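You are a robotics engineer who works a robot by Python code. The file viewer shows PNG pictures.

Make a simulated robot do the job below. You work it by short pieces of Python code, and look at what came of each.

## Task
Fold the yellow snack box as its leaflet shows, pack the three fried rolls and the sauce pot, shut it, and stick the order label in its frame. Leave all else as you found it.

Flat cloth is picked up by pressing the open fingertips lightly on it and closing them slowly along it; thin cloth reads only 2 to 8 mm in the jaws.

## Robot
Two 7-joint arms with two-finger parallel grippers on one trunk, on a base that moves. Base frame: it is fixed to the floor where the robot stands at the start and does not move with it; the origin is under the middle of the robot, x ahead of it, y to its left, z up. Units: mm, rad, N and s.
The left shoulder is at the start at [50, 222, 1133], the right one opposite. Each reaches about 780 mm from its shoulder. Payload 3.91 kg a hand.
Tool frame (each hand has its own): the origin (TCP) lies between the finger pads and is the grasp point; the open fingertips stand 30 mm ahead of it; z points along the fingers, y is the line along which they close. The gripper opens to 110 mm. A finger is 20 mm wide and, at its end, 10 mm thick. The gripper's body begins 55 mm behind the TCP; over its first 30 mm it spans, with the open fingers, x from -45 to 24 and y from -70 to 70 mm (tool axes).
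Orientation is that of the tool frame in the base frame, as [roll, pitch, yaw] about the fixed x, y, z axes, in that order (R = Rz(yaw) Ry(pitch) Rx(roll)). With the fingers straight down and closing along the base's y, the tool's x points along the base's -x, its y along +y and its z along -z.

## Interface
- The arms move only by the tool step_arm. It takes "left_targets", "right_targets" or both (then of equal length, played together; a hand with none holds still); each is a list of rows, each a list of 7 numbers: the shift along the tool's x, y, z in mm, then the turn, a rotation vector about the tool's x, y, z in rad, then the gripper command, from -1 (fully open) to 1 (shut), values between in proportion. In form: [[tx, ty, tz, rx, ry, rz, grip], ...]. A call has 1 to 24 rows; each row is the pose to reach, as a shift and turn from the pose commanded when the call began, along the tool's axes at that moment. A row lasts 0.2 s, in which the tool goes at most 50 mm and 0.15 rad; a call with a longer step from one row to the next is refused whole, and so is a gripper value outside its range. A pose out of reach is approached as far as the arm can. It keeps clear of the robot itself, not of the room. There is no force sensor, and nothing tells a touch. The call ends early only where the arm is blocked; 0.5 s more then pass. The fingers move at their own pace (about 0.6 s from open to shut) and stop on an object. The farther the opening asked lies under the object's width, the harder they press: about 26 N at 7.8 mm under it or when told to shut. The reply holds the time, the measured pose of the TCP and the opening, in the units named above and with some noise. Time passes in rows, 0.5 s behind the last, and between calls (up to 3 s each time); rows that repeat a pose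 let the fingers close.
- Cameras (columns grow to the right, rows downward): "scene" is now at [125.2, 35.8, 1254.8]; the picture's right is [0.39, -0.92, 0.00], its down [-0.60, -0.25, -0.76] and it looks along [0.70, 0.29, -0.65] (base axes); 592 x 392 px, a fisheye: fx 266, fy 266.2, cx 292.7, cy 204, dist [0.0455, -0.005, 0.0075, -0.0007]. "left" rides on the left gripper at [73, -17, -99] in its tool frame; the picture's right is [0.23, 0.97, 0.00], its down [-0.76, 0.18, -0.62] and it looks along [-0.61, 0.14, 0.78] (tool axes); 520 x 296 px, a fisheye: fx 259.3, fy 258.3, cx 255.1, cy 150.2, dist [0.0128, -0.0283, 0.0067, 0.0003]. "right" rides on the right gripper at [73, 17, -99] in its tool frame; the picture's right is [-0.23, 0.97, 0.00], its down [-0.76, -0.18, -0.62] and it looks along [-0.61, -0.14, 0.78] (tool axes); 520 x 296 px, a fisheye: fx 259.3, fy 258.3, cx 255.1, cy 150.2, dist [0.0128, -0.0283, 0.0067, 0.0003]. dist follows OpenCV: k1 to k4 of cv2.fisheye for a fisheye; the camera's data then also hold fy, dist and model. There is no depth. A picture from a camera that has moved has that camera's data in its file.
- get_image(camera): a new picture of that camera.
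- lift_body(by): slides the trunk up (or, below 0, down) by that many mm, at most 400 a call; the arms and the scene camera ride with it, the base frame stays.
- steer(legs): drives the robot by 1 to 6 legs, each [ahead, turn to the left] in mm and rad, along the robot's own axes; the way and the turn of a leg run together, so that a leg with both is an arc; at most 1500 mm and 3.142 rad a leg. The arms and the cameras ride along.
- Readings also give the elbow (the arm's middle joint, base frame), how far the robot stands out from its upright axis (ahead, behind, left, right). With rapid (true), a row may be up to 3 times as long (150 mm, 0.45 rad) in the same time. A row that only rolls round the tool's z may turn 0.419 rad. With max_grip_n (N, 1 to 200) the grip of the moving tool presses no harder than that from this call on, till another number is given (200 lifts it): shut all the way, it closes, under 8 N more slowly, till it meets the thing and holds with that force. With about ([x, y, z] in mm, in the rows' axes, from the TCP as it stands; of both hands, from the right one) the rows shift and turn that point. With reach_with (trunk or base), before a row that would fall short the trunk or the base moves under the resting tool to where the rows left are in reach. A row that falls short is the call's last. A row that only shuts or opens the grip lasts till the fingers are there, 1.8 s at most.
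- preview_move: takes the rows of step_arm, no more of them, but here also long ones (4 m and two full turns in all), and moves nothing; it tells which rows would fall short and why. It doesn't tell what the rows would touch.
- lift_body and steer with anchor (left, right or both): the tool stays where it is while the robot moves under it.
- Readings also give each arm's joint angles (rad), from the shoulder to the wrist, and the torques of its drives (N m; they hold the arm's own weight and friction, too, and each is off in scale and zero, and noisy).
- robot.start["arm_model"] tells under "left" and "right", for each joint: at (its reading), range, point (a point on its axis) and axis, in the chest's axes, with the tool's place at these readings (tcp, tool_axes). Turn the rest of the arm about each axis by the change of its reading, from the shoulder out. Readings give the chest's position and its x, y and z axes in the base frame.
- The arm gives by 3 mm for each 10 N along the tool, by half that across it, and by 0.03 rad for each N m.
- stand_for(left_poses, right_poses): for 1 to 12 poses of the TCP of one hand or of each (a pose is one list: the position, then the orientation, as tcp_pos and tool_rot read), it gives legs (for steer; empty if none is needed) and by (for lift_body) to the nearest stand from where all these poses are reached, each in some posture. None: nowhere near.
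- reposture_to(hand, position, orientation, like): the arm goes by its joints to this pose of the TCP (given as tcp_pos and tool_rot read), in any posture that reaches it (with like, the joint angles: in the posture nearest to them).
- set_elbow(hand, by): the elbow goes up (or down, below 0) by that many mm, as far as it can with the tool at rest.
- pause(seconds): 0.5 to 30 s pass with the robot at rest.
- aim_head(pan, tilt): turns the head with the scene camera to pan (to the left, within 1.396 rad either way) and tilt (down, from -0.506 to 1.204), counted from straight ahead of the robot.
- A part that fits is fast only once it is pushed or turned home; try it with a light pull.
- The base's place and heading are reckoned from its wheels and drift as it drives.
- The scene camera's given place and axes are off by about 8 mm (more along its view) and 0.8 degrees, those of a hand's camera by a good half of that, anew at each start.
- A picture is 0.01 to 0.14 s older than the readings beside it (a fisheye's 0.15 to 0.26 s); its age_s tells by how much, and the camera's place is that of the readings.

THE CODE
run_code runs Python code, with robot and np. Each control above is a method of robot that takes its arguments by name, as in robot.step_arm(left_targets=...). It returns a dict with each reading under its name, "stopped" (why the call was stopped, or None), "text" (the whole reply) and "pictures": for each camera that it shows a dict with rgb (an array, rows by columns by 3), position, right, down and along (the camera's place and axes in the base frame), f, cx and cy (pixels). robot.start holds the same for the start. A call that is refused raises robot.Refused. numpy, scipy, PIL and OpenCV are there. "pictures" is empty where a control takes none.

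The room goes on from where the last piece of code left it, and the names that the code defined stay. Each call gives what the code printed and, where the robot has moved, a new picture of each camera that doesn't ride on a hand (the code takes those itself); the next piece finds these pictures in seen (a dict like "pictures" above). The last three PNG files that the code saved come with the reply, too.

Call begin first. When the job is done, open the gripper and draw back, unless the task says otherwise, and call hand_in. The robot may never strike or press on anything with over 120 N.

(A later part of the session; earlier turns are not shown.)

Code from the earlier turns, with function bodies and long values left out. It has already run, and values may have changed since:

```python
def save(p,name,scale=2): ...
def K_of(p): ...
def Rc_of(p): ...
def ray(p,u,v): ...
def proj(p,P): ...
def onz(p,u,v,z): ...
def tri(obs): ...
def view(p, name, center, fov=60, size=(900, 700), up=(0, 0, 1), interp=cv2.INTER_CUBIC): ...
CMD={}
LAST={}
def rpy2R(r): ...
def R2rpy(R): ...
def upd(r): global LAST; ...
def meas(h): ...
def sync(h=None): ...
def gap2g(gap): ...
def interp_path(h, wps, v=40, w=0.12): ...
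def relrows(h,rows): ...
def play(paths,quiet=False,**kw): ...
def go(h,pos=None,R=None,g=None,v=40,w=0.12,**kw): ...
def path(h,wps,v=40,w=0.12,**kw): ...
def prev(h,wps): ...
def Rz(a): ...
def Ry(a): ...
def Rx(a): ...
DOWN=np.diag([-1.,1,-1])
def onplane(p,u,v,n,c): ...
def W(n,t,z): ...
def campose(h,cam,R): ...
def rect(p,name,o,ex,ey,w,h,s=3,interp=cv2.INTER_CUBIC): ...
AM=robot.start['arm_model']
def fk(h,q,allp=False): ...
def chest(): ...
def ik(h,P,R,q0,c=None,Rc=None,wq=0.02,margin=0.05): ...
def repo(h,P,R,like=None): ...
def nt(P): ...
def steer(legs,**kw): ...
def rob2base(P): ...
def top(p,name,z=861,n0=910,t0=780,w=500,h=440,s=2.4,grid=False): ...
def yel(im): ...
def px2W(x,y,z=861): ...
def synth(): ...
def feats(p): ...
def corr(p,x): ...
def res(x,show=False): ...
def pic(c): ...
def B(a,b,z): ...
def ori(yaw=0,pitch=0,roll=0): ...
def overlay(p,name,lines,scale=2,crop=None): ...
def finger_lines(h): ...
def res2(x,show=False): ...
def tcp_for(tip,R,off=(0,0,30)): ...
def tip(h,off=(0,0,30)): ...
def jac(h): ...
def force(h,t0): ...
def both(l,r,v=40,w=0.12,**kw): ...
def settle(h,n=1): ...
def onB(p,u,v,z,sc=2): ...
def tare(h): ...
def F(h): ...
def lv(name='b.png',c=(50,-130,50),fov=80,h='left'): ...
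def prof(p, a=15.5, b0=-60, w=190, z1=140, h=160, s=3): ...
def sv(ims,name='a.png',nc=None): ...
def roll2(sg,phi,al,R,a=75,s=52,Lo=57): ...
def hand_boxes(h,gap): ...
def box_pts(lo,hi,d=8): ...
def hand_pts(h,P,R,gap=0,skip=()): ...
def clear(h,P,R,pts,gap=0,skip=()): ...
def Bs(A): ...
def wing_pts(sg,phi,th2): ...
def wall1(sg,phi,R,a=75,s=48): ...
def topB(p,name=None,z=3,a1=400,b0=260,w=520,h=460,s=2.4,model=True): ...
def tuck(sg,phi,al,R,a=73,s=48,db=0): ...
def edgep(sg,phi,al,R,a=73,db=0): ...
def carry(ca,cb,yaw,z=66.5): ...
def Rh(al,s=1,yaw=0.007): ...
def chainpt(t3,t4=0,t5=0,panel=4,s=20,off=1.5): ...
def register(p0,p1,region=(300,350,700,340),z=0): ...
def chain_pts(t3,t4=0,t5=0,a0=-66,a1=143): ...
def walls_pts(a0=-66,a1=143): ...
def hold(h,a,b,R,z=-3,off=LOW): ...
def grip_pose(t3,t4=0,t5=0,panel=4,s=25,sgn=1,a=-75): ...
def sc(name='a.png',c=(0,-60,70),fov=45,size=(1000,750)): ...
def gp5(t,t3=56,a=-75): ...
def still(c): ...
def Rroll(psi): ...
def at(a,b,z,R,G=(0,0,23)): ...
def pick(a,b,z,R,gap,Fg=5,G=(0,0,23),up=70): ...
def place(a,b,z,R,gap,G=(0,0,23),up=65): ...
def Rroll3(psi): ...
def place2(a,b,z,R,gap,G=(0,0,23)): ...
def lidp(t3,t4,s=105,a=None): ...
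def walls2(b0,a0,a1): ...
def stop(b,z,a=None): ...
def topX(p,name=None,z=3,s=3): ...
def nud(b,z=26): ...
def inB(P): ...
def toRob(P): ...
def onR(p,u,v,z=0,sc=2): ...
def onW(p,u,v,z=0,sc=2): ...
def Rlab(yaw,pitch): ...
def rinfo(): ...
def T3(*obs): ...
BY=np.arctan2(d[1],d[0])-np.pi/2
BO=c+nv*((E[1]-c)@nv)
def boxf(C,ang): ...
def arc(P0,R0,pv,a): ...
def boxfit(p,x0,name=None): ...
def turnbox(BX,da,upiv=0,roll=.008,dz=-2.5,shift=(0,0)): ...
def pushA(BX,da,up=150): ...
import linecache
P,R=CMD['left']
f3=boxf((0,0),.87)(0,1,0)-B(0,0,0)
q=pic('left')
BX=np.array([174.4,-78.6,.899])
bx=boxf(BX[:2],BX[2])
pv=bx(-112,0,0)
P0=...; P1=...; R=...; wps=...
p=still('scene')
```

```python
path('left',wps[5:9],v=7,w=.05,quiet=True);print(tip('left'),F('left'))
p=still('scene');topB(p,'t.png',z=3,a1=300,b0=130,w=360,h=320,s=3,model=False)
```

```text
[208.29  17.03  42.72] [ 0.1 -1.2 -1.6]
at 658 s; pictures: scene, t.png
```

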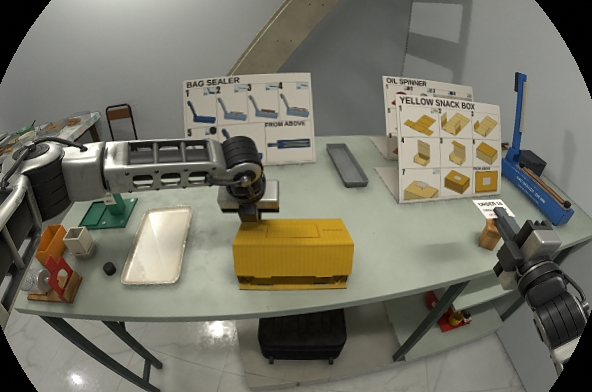

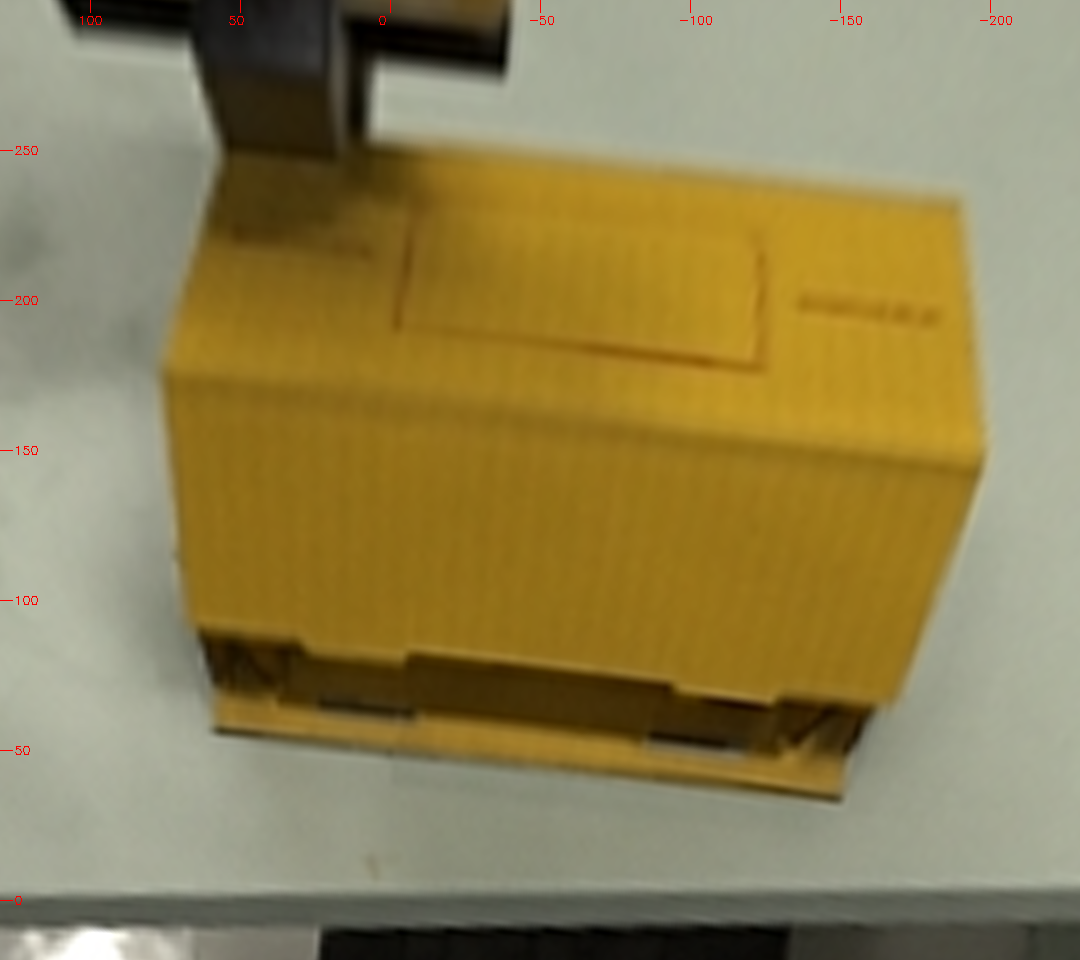

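```python
path('left',[arc(P1,R,pv,a) for a in(.6,.63,.655)],v=6,w=.05,quiet=True)
Pe,Re=CMD['left'];bk=B(14,0,0)-B(0,0,0)
go('left',Pe+bk,v=8,quiet=True);go('left',Pe+bk+[0,0,100],v=20,quiet=True)
r=prev('left',[(B(120,120,190),ori(1.57,0))]);assert 'every row' in r['text']
go('left',B(120,120,190),ori(1.57,0),quiet=True)
p=still('scene');topB(p,'t.png',z=3,a1=300,b0=130,w=360,h=320,s=3,model=False);save(pic('left'),'h.png',2)
```

```text
every row is in reach
at 665 s; pictures: scene, t.png, h.png
```

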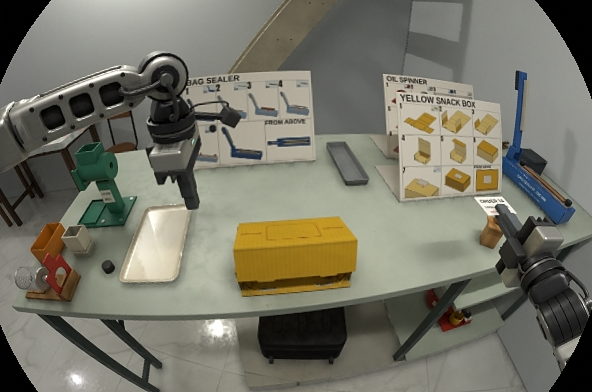

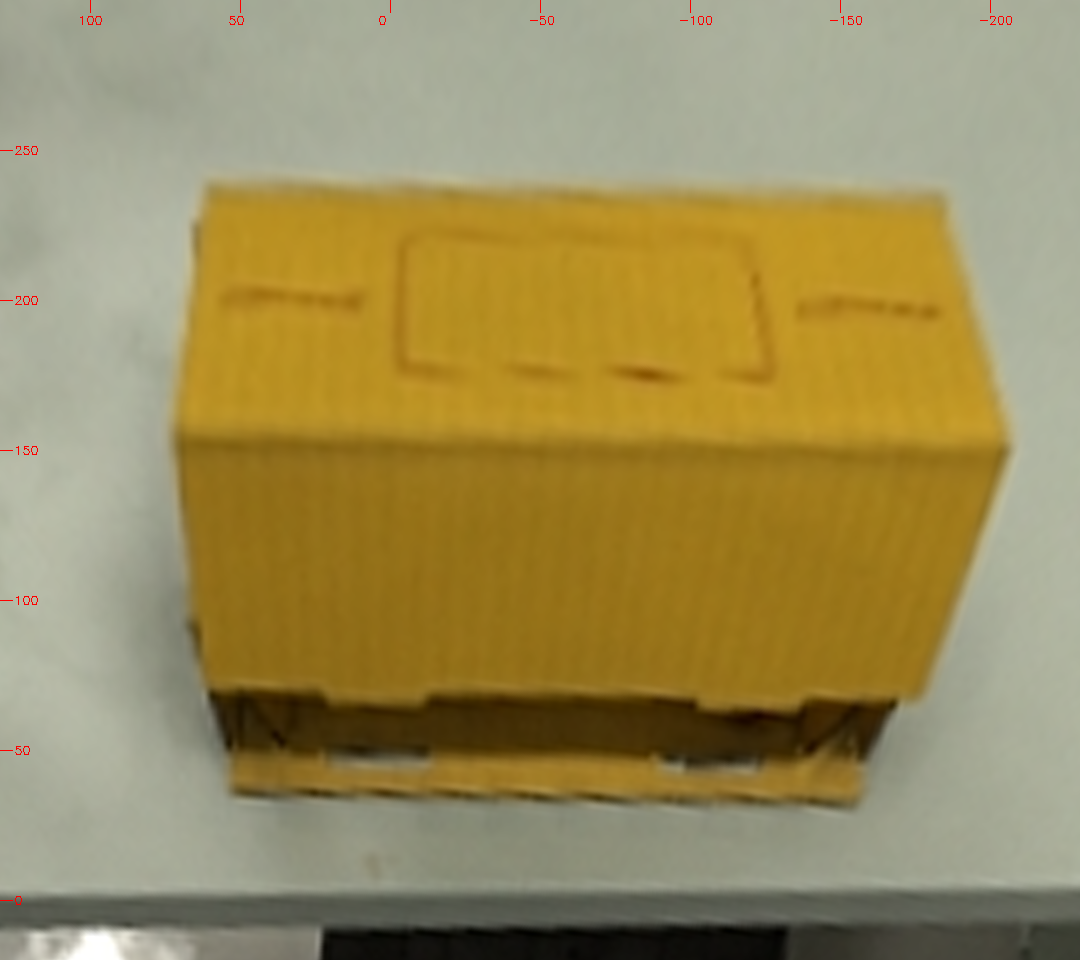

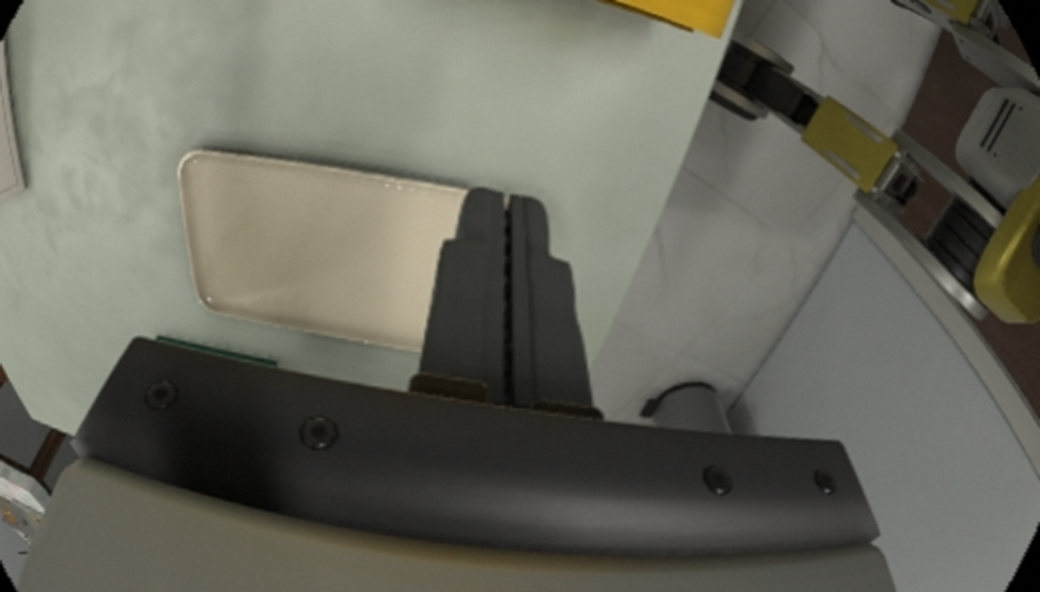

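```python
BT=(BO.copy(),BY)
o=B(34.7,-51.7,0);BY=BY+1.552-np.pi/2;BO=o.copy();BO[2]=0
cam=inB(p['position']);print('cam',cam)
from scipy.optimize import brentq
def onray(a3,c0,L,lo,hi):
    d=np.array([a3,3.])-cam[[0,2]]
    f=lambda z:np.linalg.norm(cam[[0,2]]+d*(z-cam[2])/d[1]-c0)-L
    z=brentq(f,lo,hi);return cam[[0,2]]+d*(z-cam[2])/d[1]
hb=cam[[0,2]]+(np.array([237-34.7,3.])-cam[[0,2]])*(65.5-cam[2])/(3-cam[2]);print('hinge',hb)
e=onray(153.5-34.7,hb,121,60,130);print('front edge',e,np.degrees(np.arctan2(e[1]-hb[1],hb[0]-e[0])))
fb=onray(68.5-34.7,e,62,10,70);print('flap bottom',fb,np.degrees(np.arctan2(e[0]-fb[0],e[1]-fb[1])))
HG=B(129.5,0,64)
def Rs(pitch=.785,sg=1): return Rz(BY)@Ry(-pitch)@Rz(sg*np.pi/2)@DOWN
GAP=56
def strad(al,back=0,da=0,dz=0,b=0):
    R=Rs();P=B(8.5+da+GAP/2*.707,b,65.5+dz-GAP/2*.707)-R[:,2]*(30+back)
    Q=Rz(BY)@Ry(np.radians(al))@Rz(-BY);return HG+Q@(P-HG),Q@R
print(inB(strad(15)[0]),inB(strad(0)[0]))
r=prev('left',[(B(-30,60,170),Rs(.6)),strad(15,50),strad(15),strad(8),strad(0)])
for al in(15,0):
    q,e1,e2,el=ik('left',*strad(al),LAST['left_joint angles']);print(q.round(2),e1,inB(el))
print(AM['left']['range'])
```

```text
cam [-267.21   39.92  442.83]
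hinge [135.58  65.5 ]
front edge [ 23.64 111.43] 22.307922721855604
flap bottom [-1.67 54.83] 24.094166857239767
[12.02  0.   98.51] [ 7.09  0.   66.93]
every row is in reach
[ 1.57  0.24 -1.76  1.98 -2.14  1.56  0.34] 0.018430027157796434 [-19.35 276.87 314.28]
[ 1.45  0.17 -1.89  2.03 -2.53  1.7   0.5 ] 0.02294551995149744 [-21.91 258.27 275.65]
[[-1.15192, 2.96706], [-0.40143, 2.56563], [-2.56563, 2.56563], [0.03491, 2.51327], [-2.86234, 2.86234], [-2.00713, 2.00713], [-3.00197, 3.00197]]
at 665 s; pictures: scene
```

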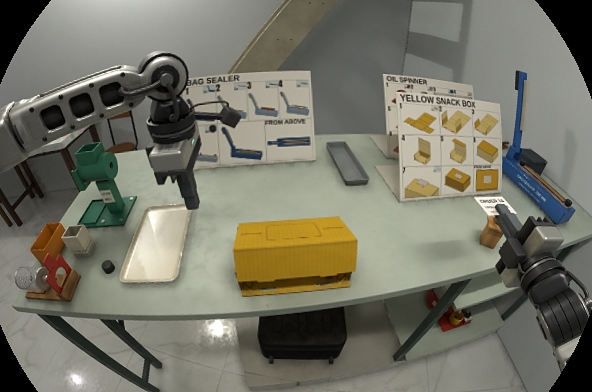

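```python
r=prev('left',[(B(-10,90,200),Rs(.5)),strad(22,60),strad(22,25),strad(22),strad(10),strad(0)]);assert 'every row' in r['text']
path('left',[(B(-10,90,200),Rs(.5),gap2g(GAP)),strad(22,60),strad(22,28)],v=25,quiet=True);settle('left');tare('left')
print(LAST['left_finger_gap'],tip('left'))
q=still('left');save(q,'h.png',2);p=pic('scene');view(p,'a.png',B(40,0,50),fov=45,size=(1100,800))
```

```text
every row is in reach
56.1 [ 17.61  -0.23 111.18]
at 669 s; pictures: scene, h.png, a.png
```

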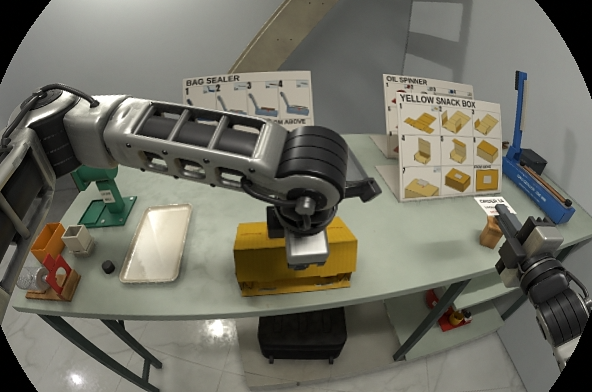

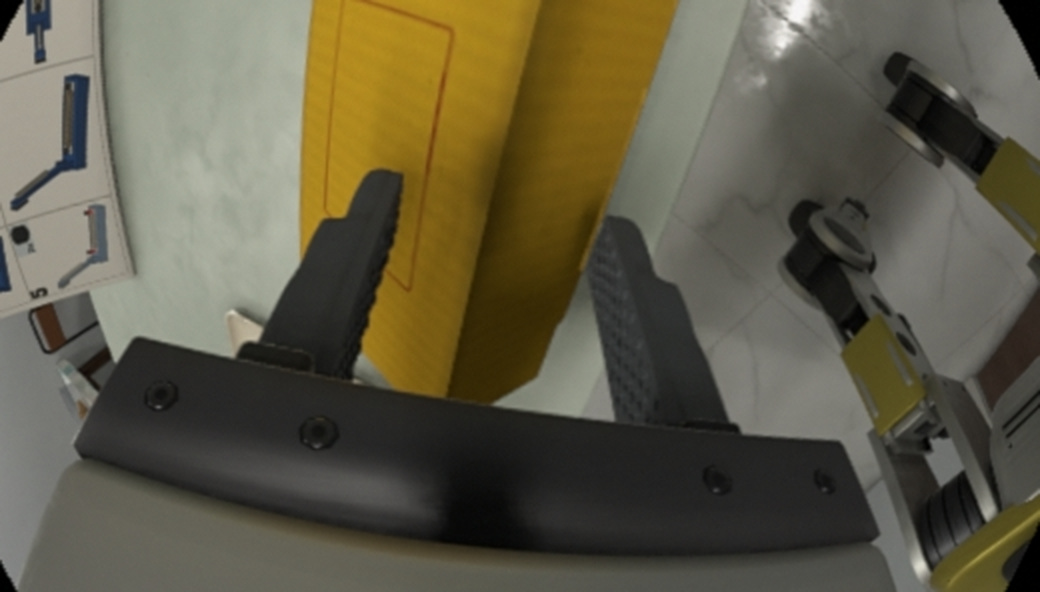

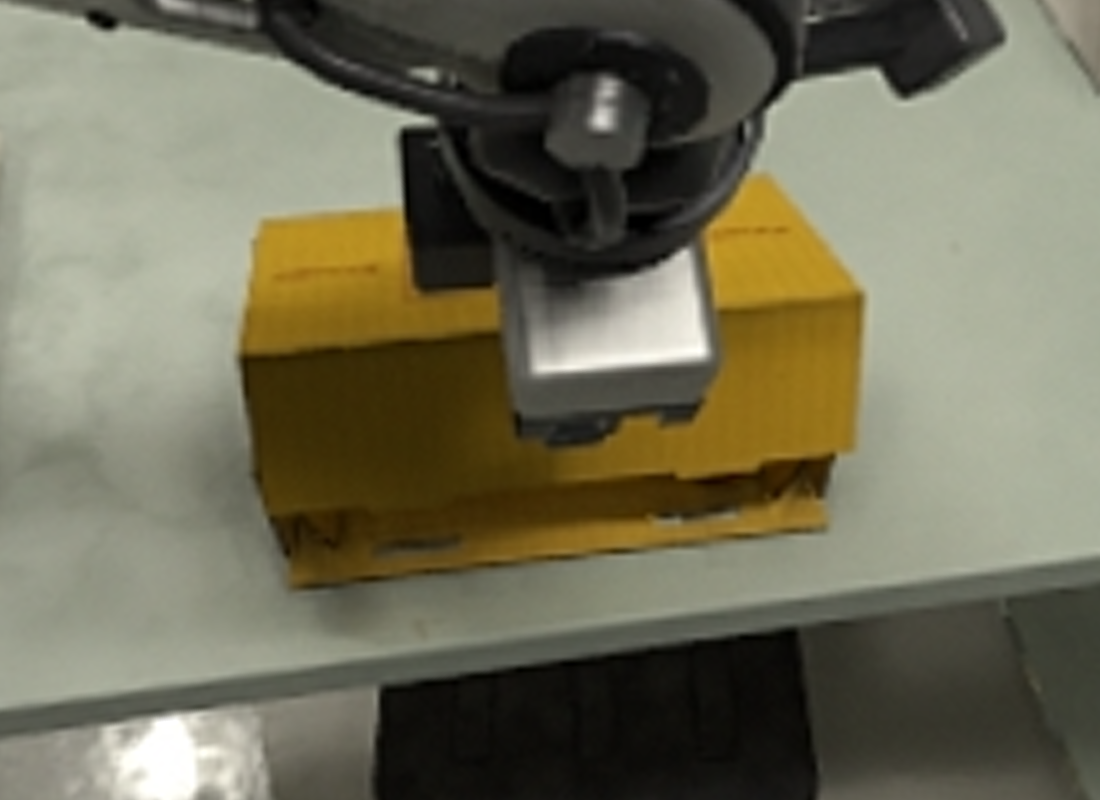

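```python
def ray2(p,u,v,sc=2):
    c=inB(p['position']);d=onB(p,u,v,20,sc)-c;return c[[0,2]],d[[0,2]]
def isect(r1,r2):
    t=np.linalg.solve(np.stack([r1[1],-r2[1]],1),r2[0]-r1[0]);return r1[0]+t[0]*r1[1]
rs=lambda a3:(cam[[0,2]],np.array([a3,3.])-cam[[0,2]])
print(inB(q['position']))
for uv in[(528,50),(490,200),(455,360)]: print('edge',isect(ray2(q,*uv),rs(153.5-34.7)))
for uv in[(660,30),(543,360)]: print('flap',isect(ray2(q,*uv),rs(68.5-34.7)))
for uv in[(310,50),(301,200)]: print('hinge',isect(ray2(q,*uv),rs(237-34.7)),onB(q,*uv,65.5))
for uv in[(453,30),(411,290),(325,213)]: print(ray2(q,*uv))
for uv in[(745,10),(690,160)]: print('table edge',onB(q,*uv,0))
```

```text
[-15.78 -71.95 236.82]
edge [ 25.45 109.36]
edge [ 25.59 109.21]
edge [ 24.26 110.72]
flap [ 0.9  51.07]
flap [-0.73 53.46]
hinge [131.65  69.19] [134.89 -16.81  65.5 ]
hinge [135.22  65.84] [135.52  58.78  65.5 ]
(array([-15.78, 236.82]), array([ 107.1 , -216.82]))
(array([-15.78, 236.82]), array([ 105.47, -216.82]))
(array([-15.78, 236.82]), array([ 171.58, -216.82]))
table edge [-25.96 -78.2    0.  ]
table edge [-27.48  -3.61   0.  ]
at 669 s; pictures: none, as the robot has not moved
```

```python
HG=B(133,0,64)
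path('left',[strad(22,8,da=0),strad(21,0,da=0)],v=8,quiet=True);print(tip('left'),F('left'))
path('left',[strad(a,0,da=0) for a in(18,15,12,10,8)],v=6,w=.04,quiet=True);print(tip('left'),F('left'))
q=still('left');save(q,'h.png',2);p=pic('scene');view(p,'a.png',B(20,0,30),fov=40,size=(1100,700))
sv([topB(q,None,z=3,a1=70,b0=110,w=220,h=110,s=4.5,model=False),topB(p,None,z=3,a1=70,b0=110,w=220,h=110,s=4.5,model=False)],'t.png',nc=1)
```

```text
[29.39 -1.39 84.99] [-1.1  1.3  2.5]
[27.15 -1.33 60.91] [-0.4 -0.1  1.2]
at 673 s; pictures: scene, h.png, a.png, t.png
```

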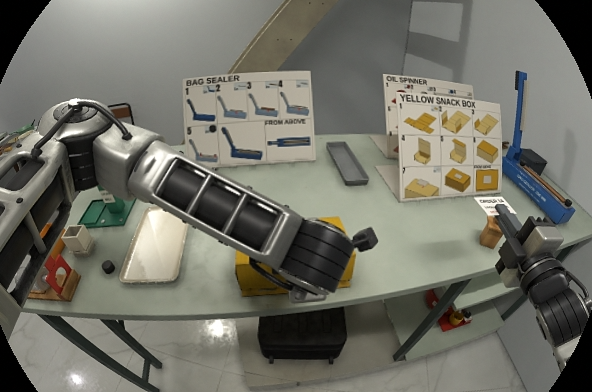

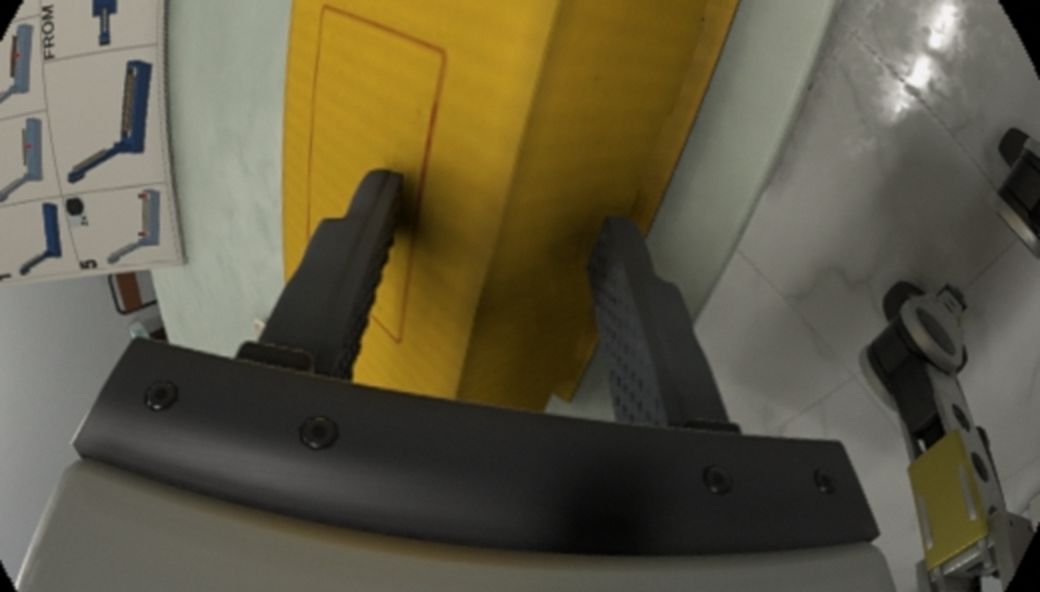

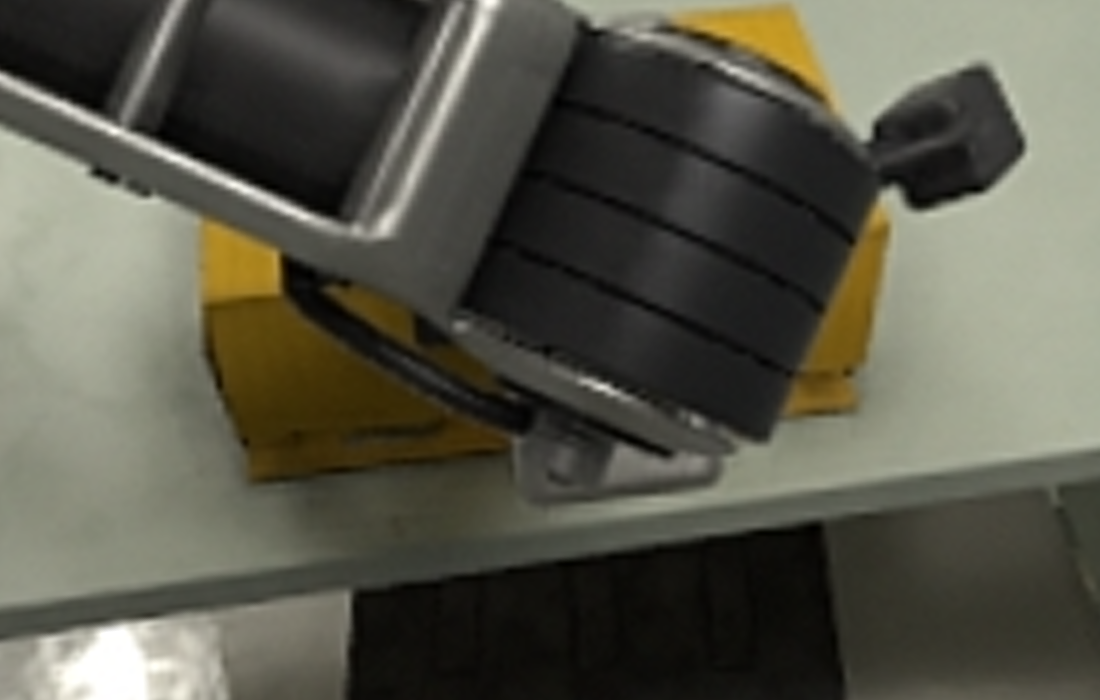

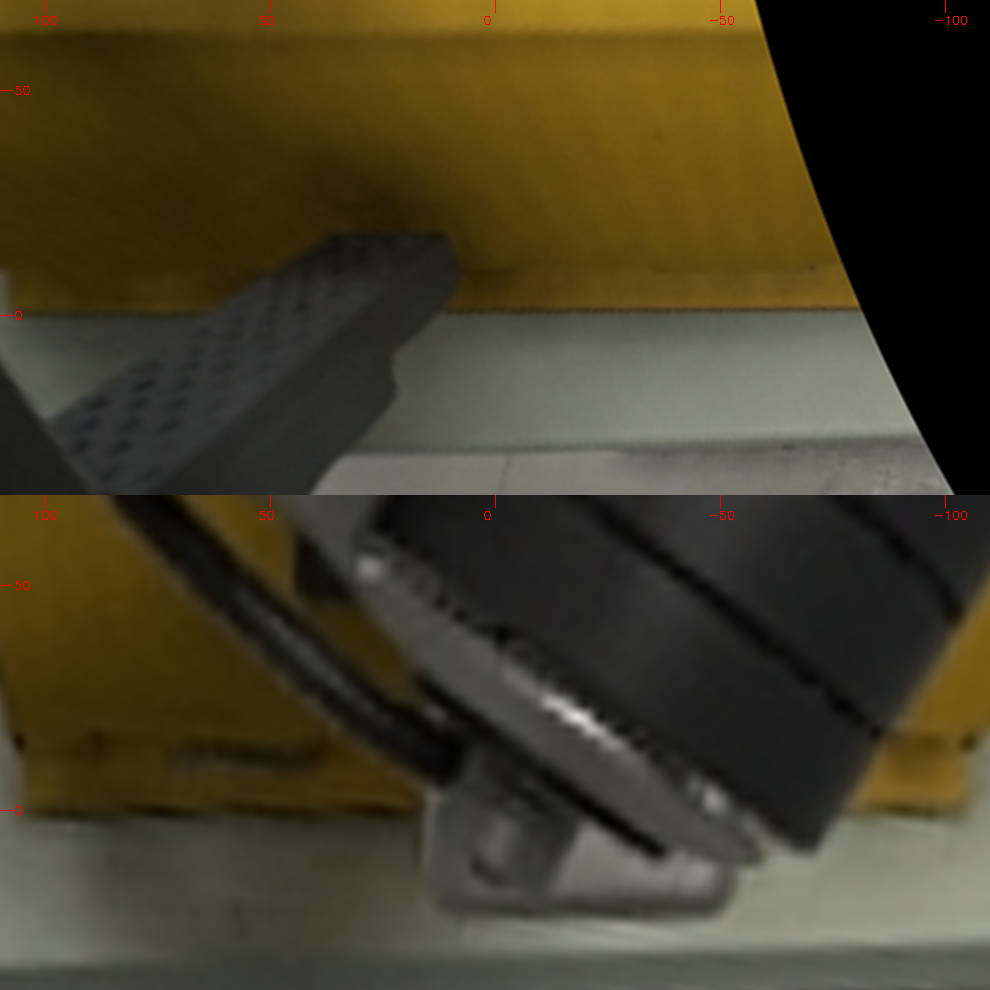

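```python
def look(p=None):
    q=still('left');p=pic('scene')
    def st(x):
        im=topB(x,None,z=3,a1=35,b0=110,w=220,h=45,s=5,model=False).astype(float);return np.clip((im/255)**.7*290,0,255).astype(np.uint8)
    print('cam',inB(q['position']));return [st(q),st(p)]
ims=[]
for al in(4,2.5):
    go('left',*strad(al,0,da=-2),v=3,w=.03,quiet=True);print(al,tip('left'),F('left'));ims+=look()
sv(ims,'t.png',nc=1);save(pic('left'),'h.png',2)
```

```text
4 [24.81 -0.57 54.62] [-0.5 -0.5  1. ]
cam [-44.89 -74.41 164.38]
2.5 [24.81 -0.09 51.72] [ 0.6 -0.5  0.7]
cam [-48.47 -73.88 158.92]
at 676 s; pictures: scene, t.png, h.png
```

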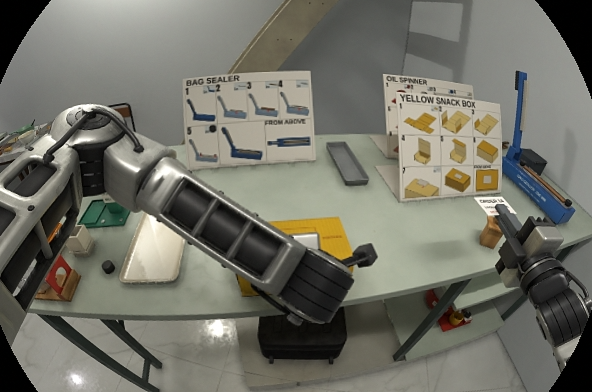

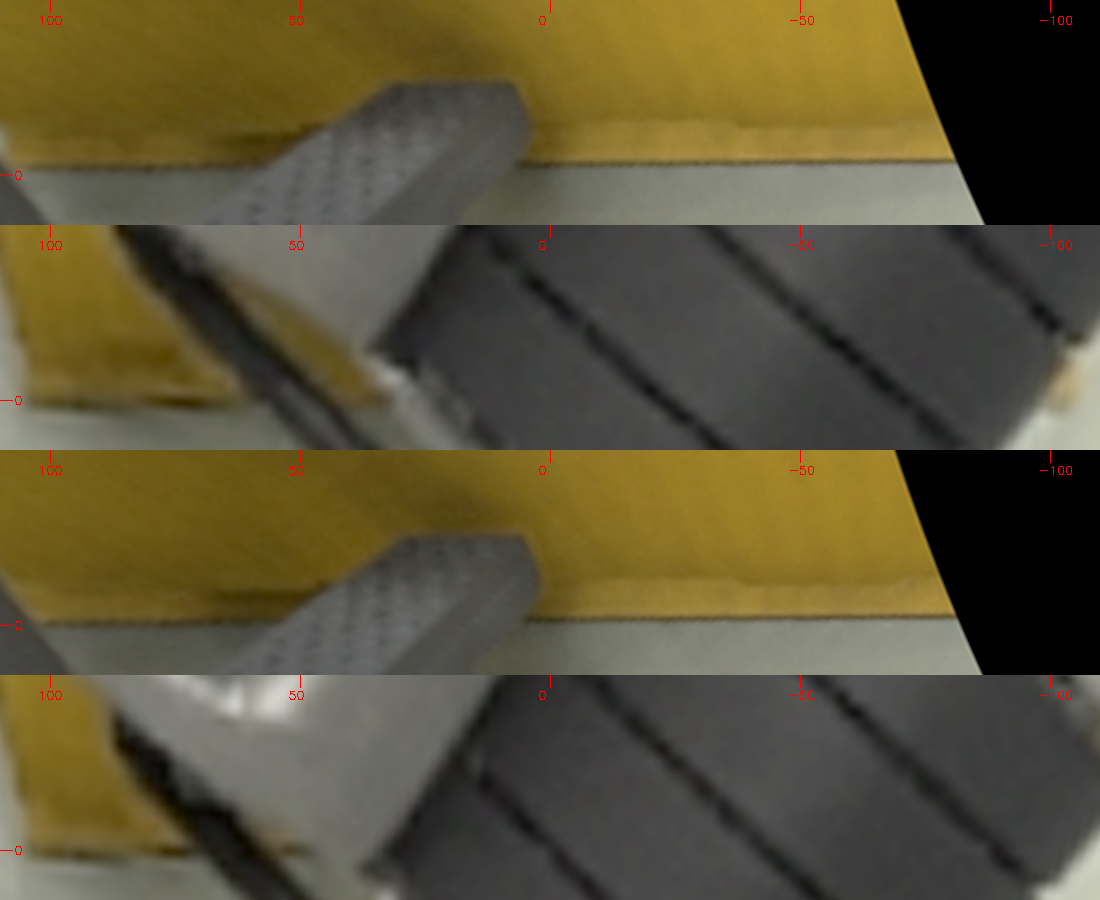

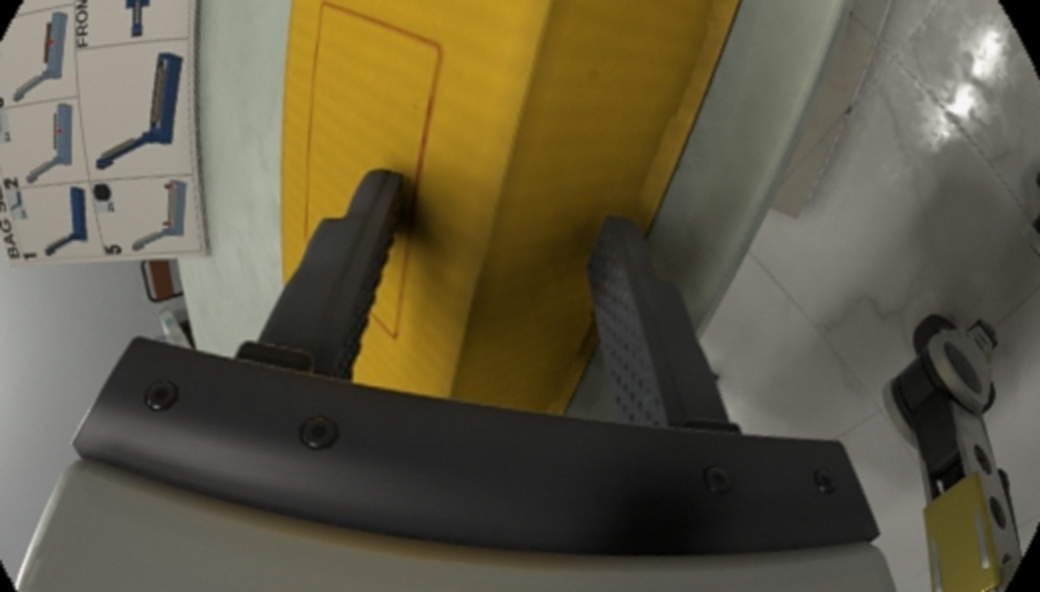

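```python
ims=[]
for da in(1,3,4.5):
    go('left',*strad(2.6,0,da=da),v=2,w=.03,quiet=True);print(da,tip('left'),F('left'));ims+=look()[:1]
sv(ims,'t.png',nc=1);save(pic('left'),'h.png',2)
```

```text
1 [26.96 -1.65 52.1 ] [-2.2  0.4  3.4]
cam [-45.61 -74.42 158.82]
3 [30.38 -0.06 51.12] [-2.1 -0.2  1.9]
cam [-43.11 -73.94 159.52]
4.5 [31.16 -1.56 51.96] [-1.6 -0.1  0.5]
cam [-43.35 -74.08 160.12]
at 679 s; pictures: scene, t.png, h.png
```

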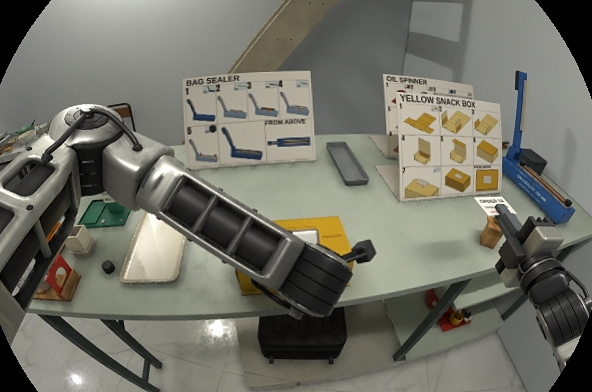

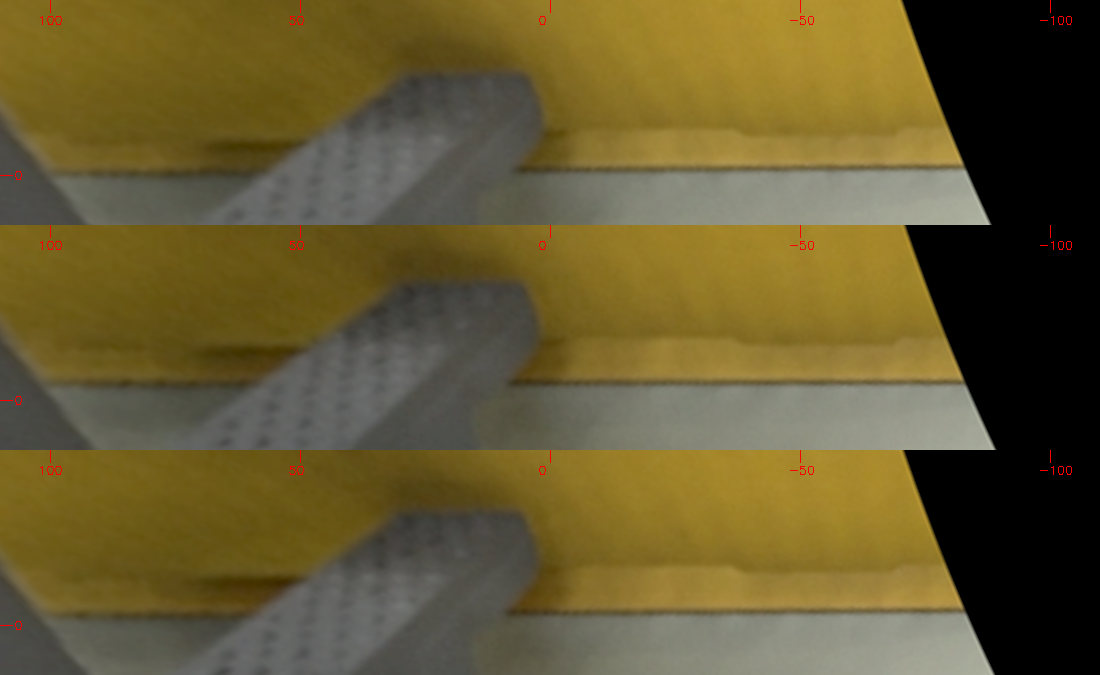

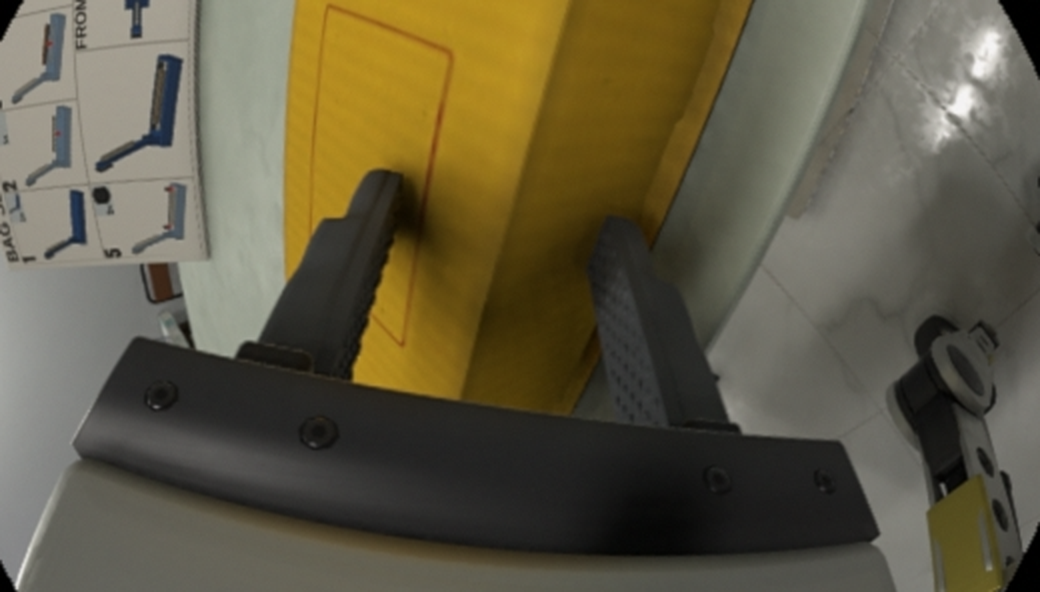

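```python
Pq,Rq=CMD['left'];top=Pq+Rq@np.array([0,-GAP/2,30]);print(inB(top))
def tilt(deg,dz=0,da=0):
    Q=Rz(BY)@Ry(-np.radians(deg))@Rz(-BY);return top+Q@(Pq-top)+B(da,0,dz)-B(0,0,0),Q@Rq
r=prev('left',[tilt(4),tilt(8),tilt(11,-6)])
ims=[]
for dg in(2.5,5):
    go('left',*tilt(dg,0,-.3*dg/2.5),v=2,w=.02,quiet=True);print(dg,tip('left'),F('left'));ims+=look()[:1]
sv(ims,'t.png',nc=1);save(pic('left'),'h.png',2)
```

```text
[52.75  0.   69.14]
every row is in reach
2.5 [31.67 -1.22 51.25] [-2.  -0.4  0.4]
cam [-43.6  -73.5  156.07]
5 [32.87 -1.2  48.88] [-2.  -0.7  0.8]
cam [-48.11 -74.18 150.73]
at 682 s; pictures: scene, t.png, h.png
```

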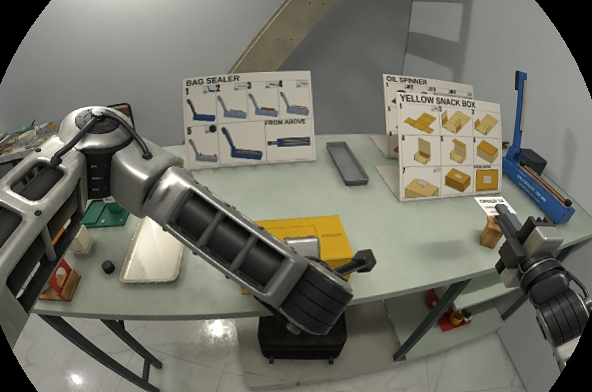

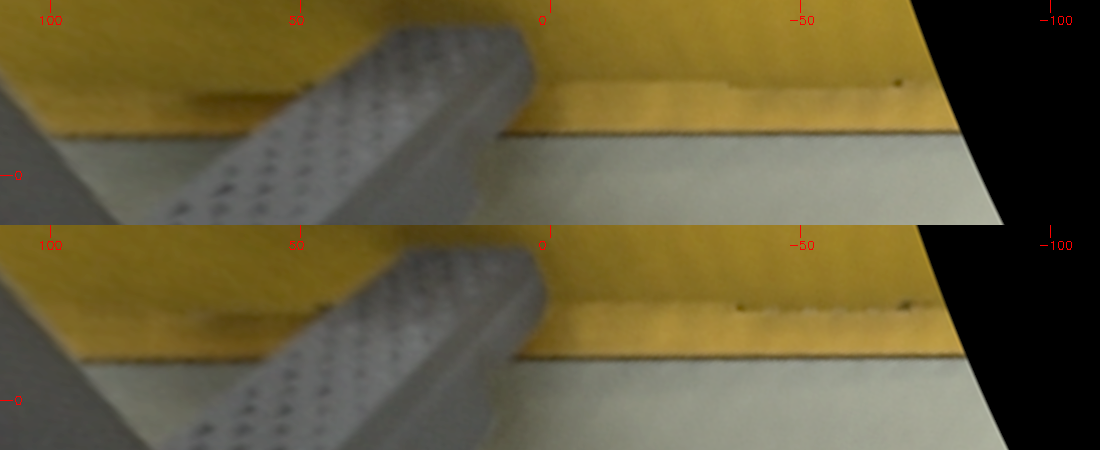

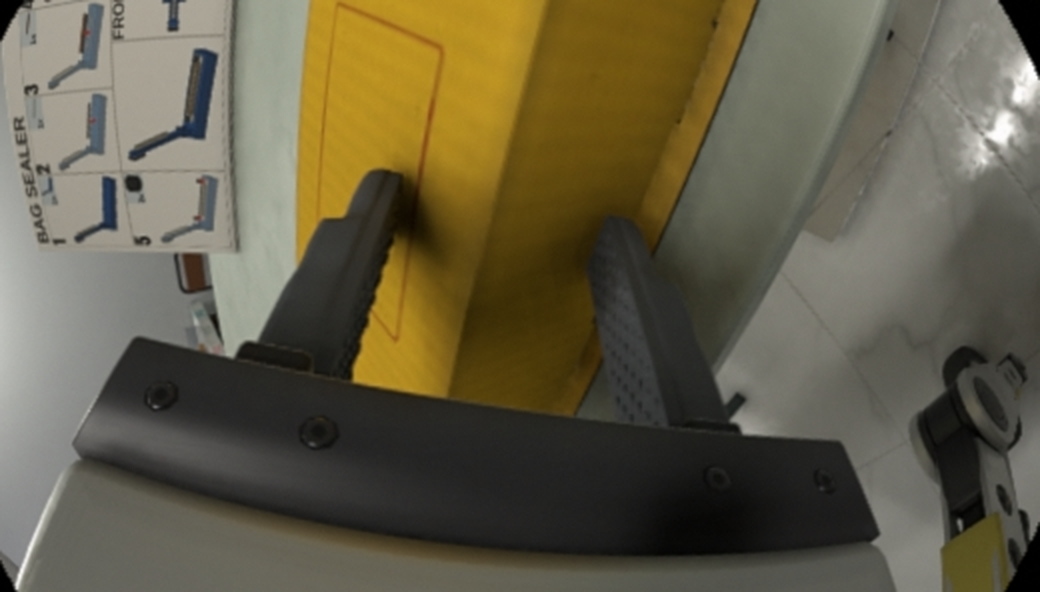

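```python
ims=[]
for dg,dz in((7,-.5),(8,-2),(8,-3.5),(8,-5)):
    go('left',*tilt(dg,dz,-.6),v=2,w=.02,quiet=True);f=F('left');print(dg,dz,tip('left',(0,-GAP/2,30)),f);ims+=look()[:1]
    if f[2]>5: break
sv(ims,'t.png',nc=1);save(pic('left'),'h.png',2)
```

```text
7 -0.5 [51.74 -0.82 70.28] [-0.4 -0.9 -0. ]
cam [-54.64 -73.08 145.97]
8 -2 [51.54  0.51 69.27] [-0.7 -0.1  0.8]
cam [-53.21 -73.15 143.49]
8 -3.5 [52.1  -1.7  67.97] [-2.5  0.4  1.7]
cam [-52.9  -73.54 142.39]
8 -5 [51.32 -0.72 67.29] [-1.6 -0.3  2.8]
cam [-53.   -73.51 141.59]
at 687 s; pictures: scene, t.png, h.png
```

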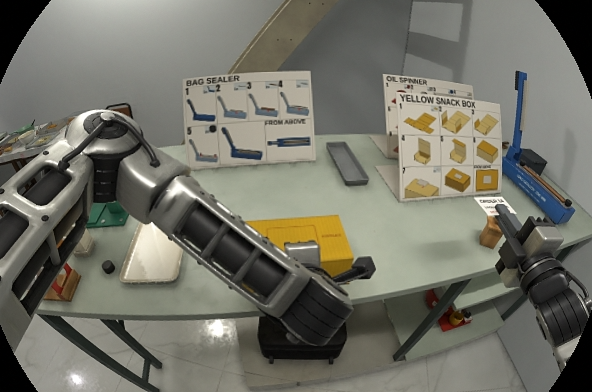

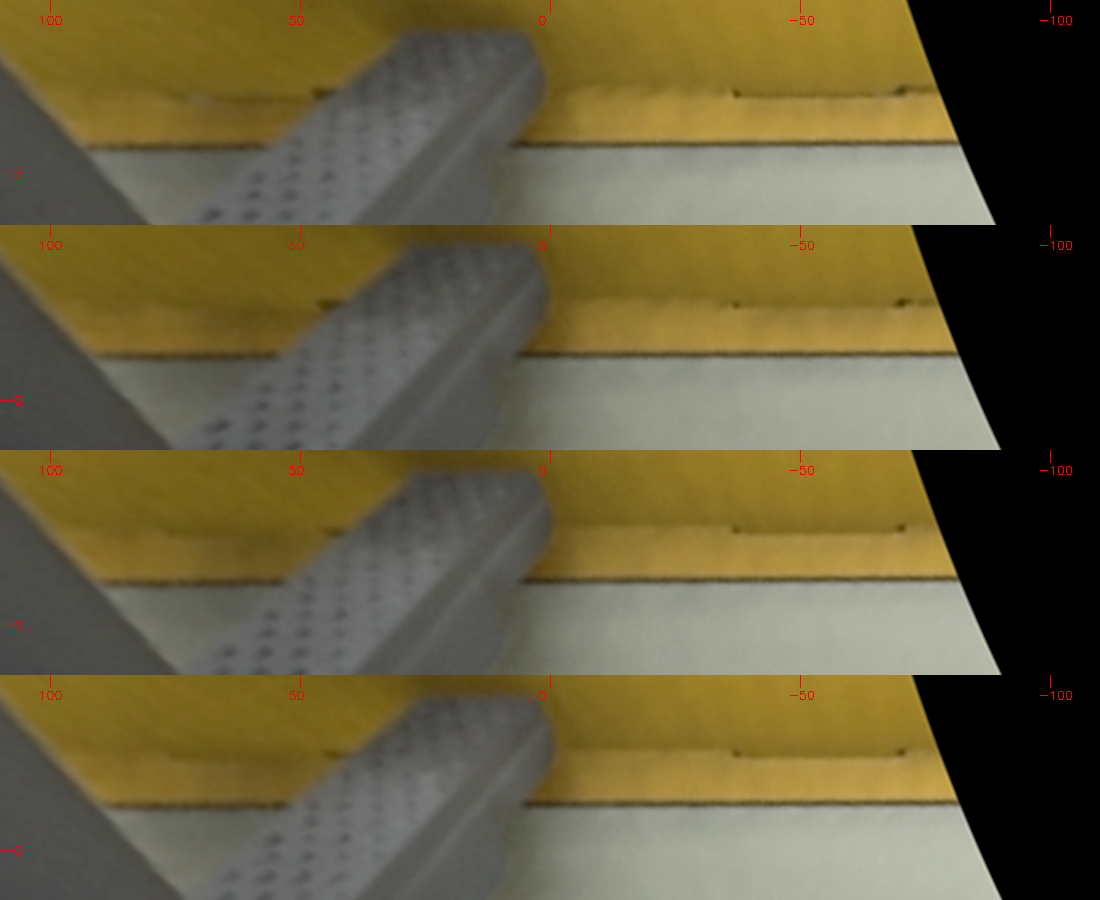

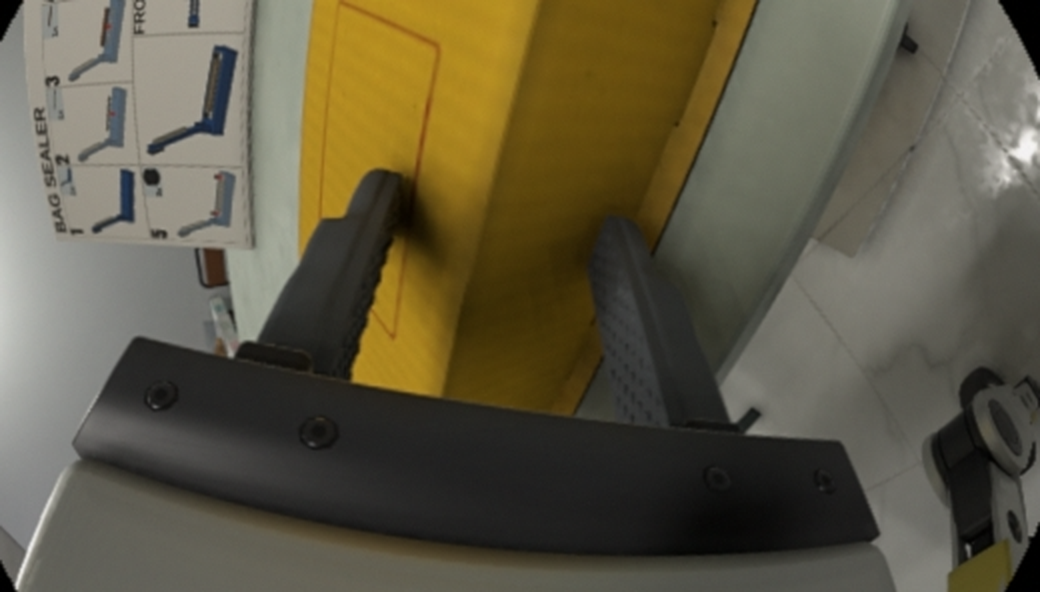

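```python
ims=[]
for dg,dz in((8,-6.5),(8,-8),(8,-9.5),(8,-11)):
    go('left',*tilt(dg,dz,-.6),v=2,w=.02,quiet=True);f=F('left');print(dg,dz,tip('left',(0,-GAP/2,30)),f)
    if f[2]>9: break
ims+=look()[:1]
go('left',*tilt(0,dz,-.6),v=2,w=.03,quiet=True);print(tip('left',(0,-GAP/2,30)),F('left'));ims+=look()[:1]
sv(ims,'t.png',nc=1);q=pic('left');view(q,'h.png',B(17,-45,5),fov=40,size=(1100,500))
```

```text
8 -6.5 [51.19 -0.74 67.05] [-0.9 -0.   5.3]
8 -8 [51.42 -0.6  67.04] [-1.9  1.1  9.7]
cam [-53.6  -73.46 140.01]
[52.57 -1.82 66.61] [-0.6  1.   8.7]
cam [-42.62 -74.07 155.43]
at 690 s; pictures: scene, t.png, h.png
```

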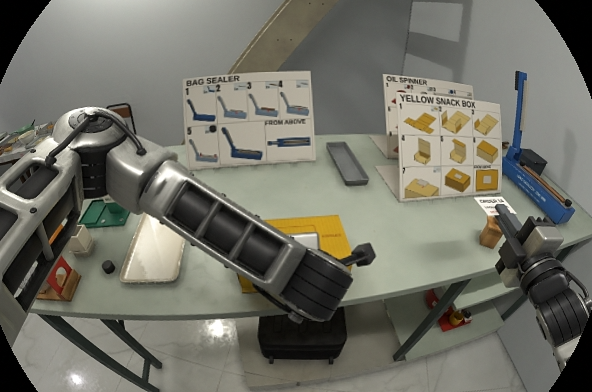

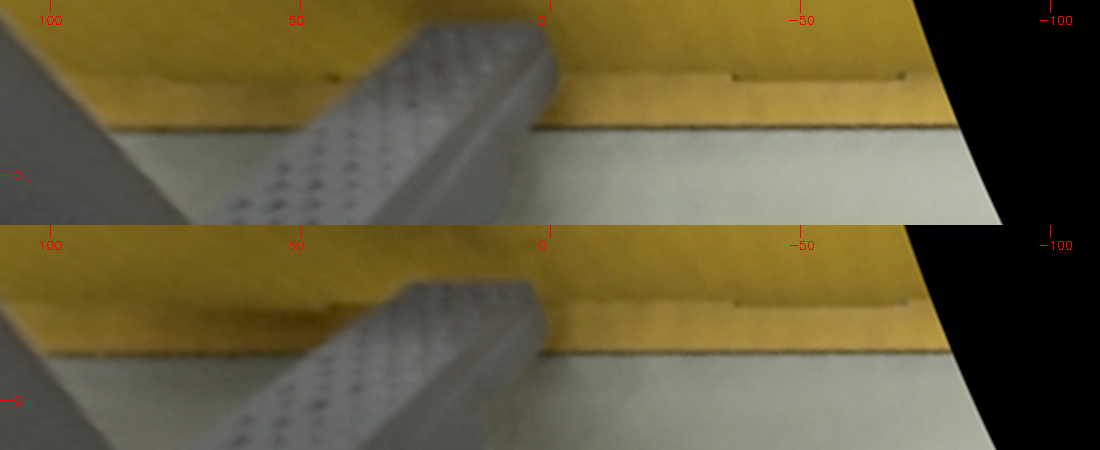

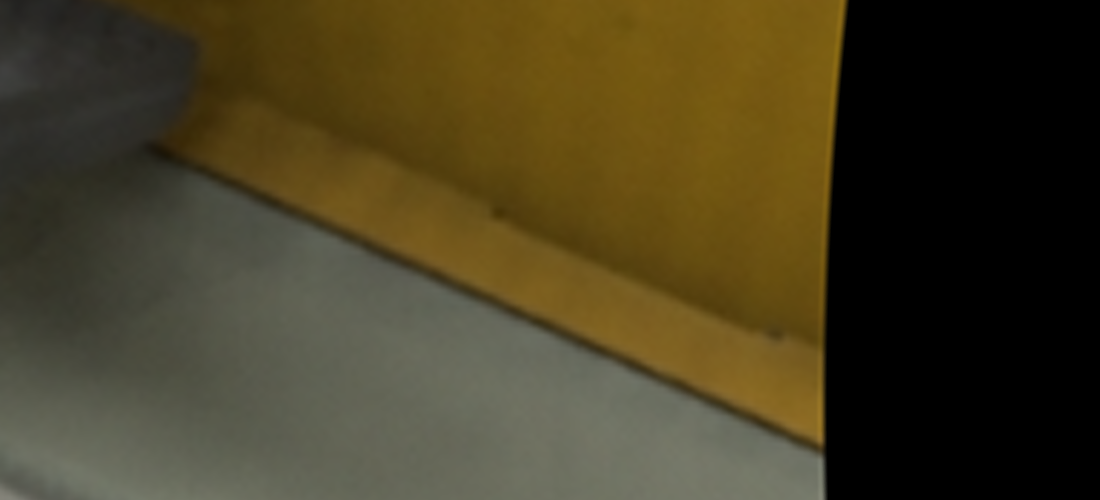

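```python
ims=[]
go('left',*tilt(0,-1,-1),v=1.5,quiet=True);go('left',*tilt(0,12,-12),v=6,quiet=True);ims+=look()[:1]
upd(robot.pause(seconds=4));ims+=look()[:1]
sv(ims,'t.png',nc=1)
# low, straight look at the front: camera below the hand
Rv=ori(0,0.55)
r=prev('left',[(B(-60,40,150),Rs(.6)),(B(-50,20,130),Rv),(B(-30,17,75),Rv)])
print(inB(hand_pts('left',B(-30,17,75),Rv,56)).min(0),inB(B(-30,17,75)+Rv@np.array([73,-17,-99])))
```

```text
cam [-52.35 -73.69 171.11]
cam [-52.35 -73.69 171.01]
every row is in reach
[-192.64  -53.     44.2 ] [-143.98    0.    121.24]
at 697 s; pictures: scene, t.png
```

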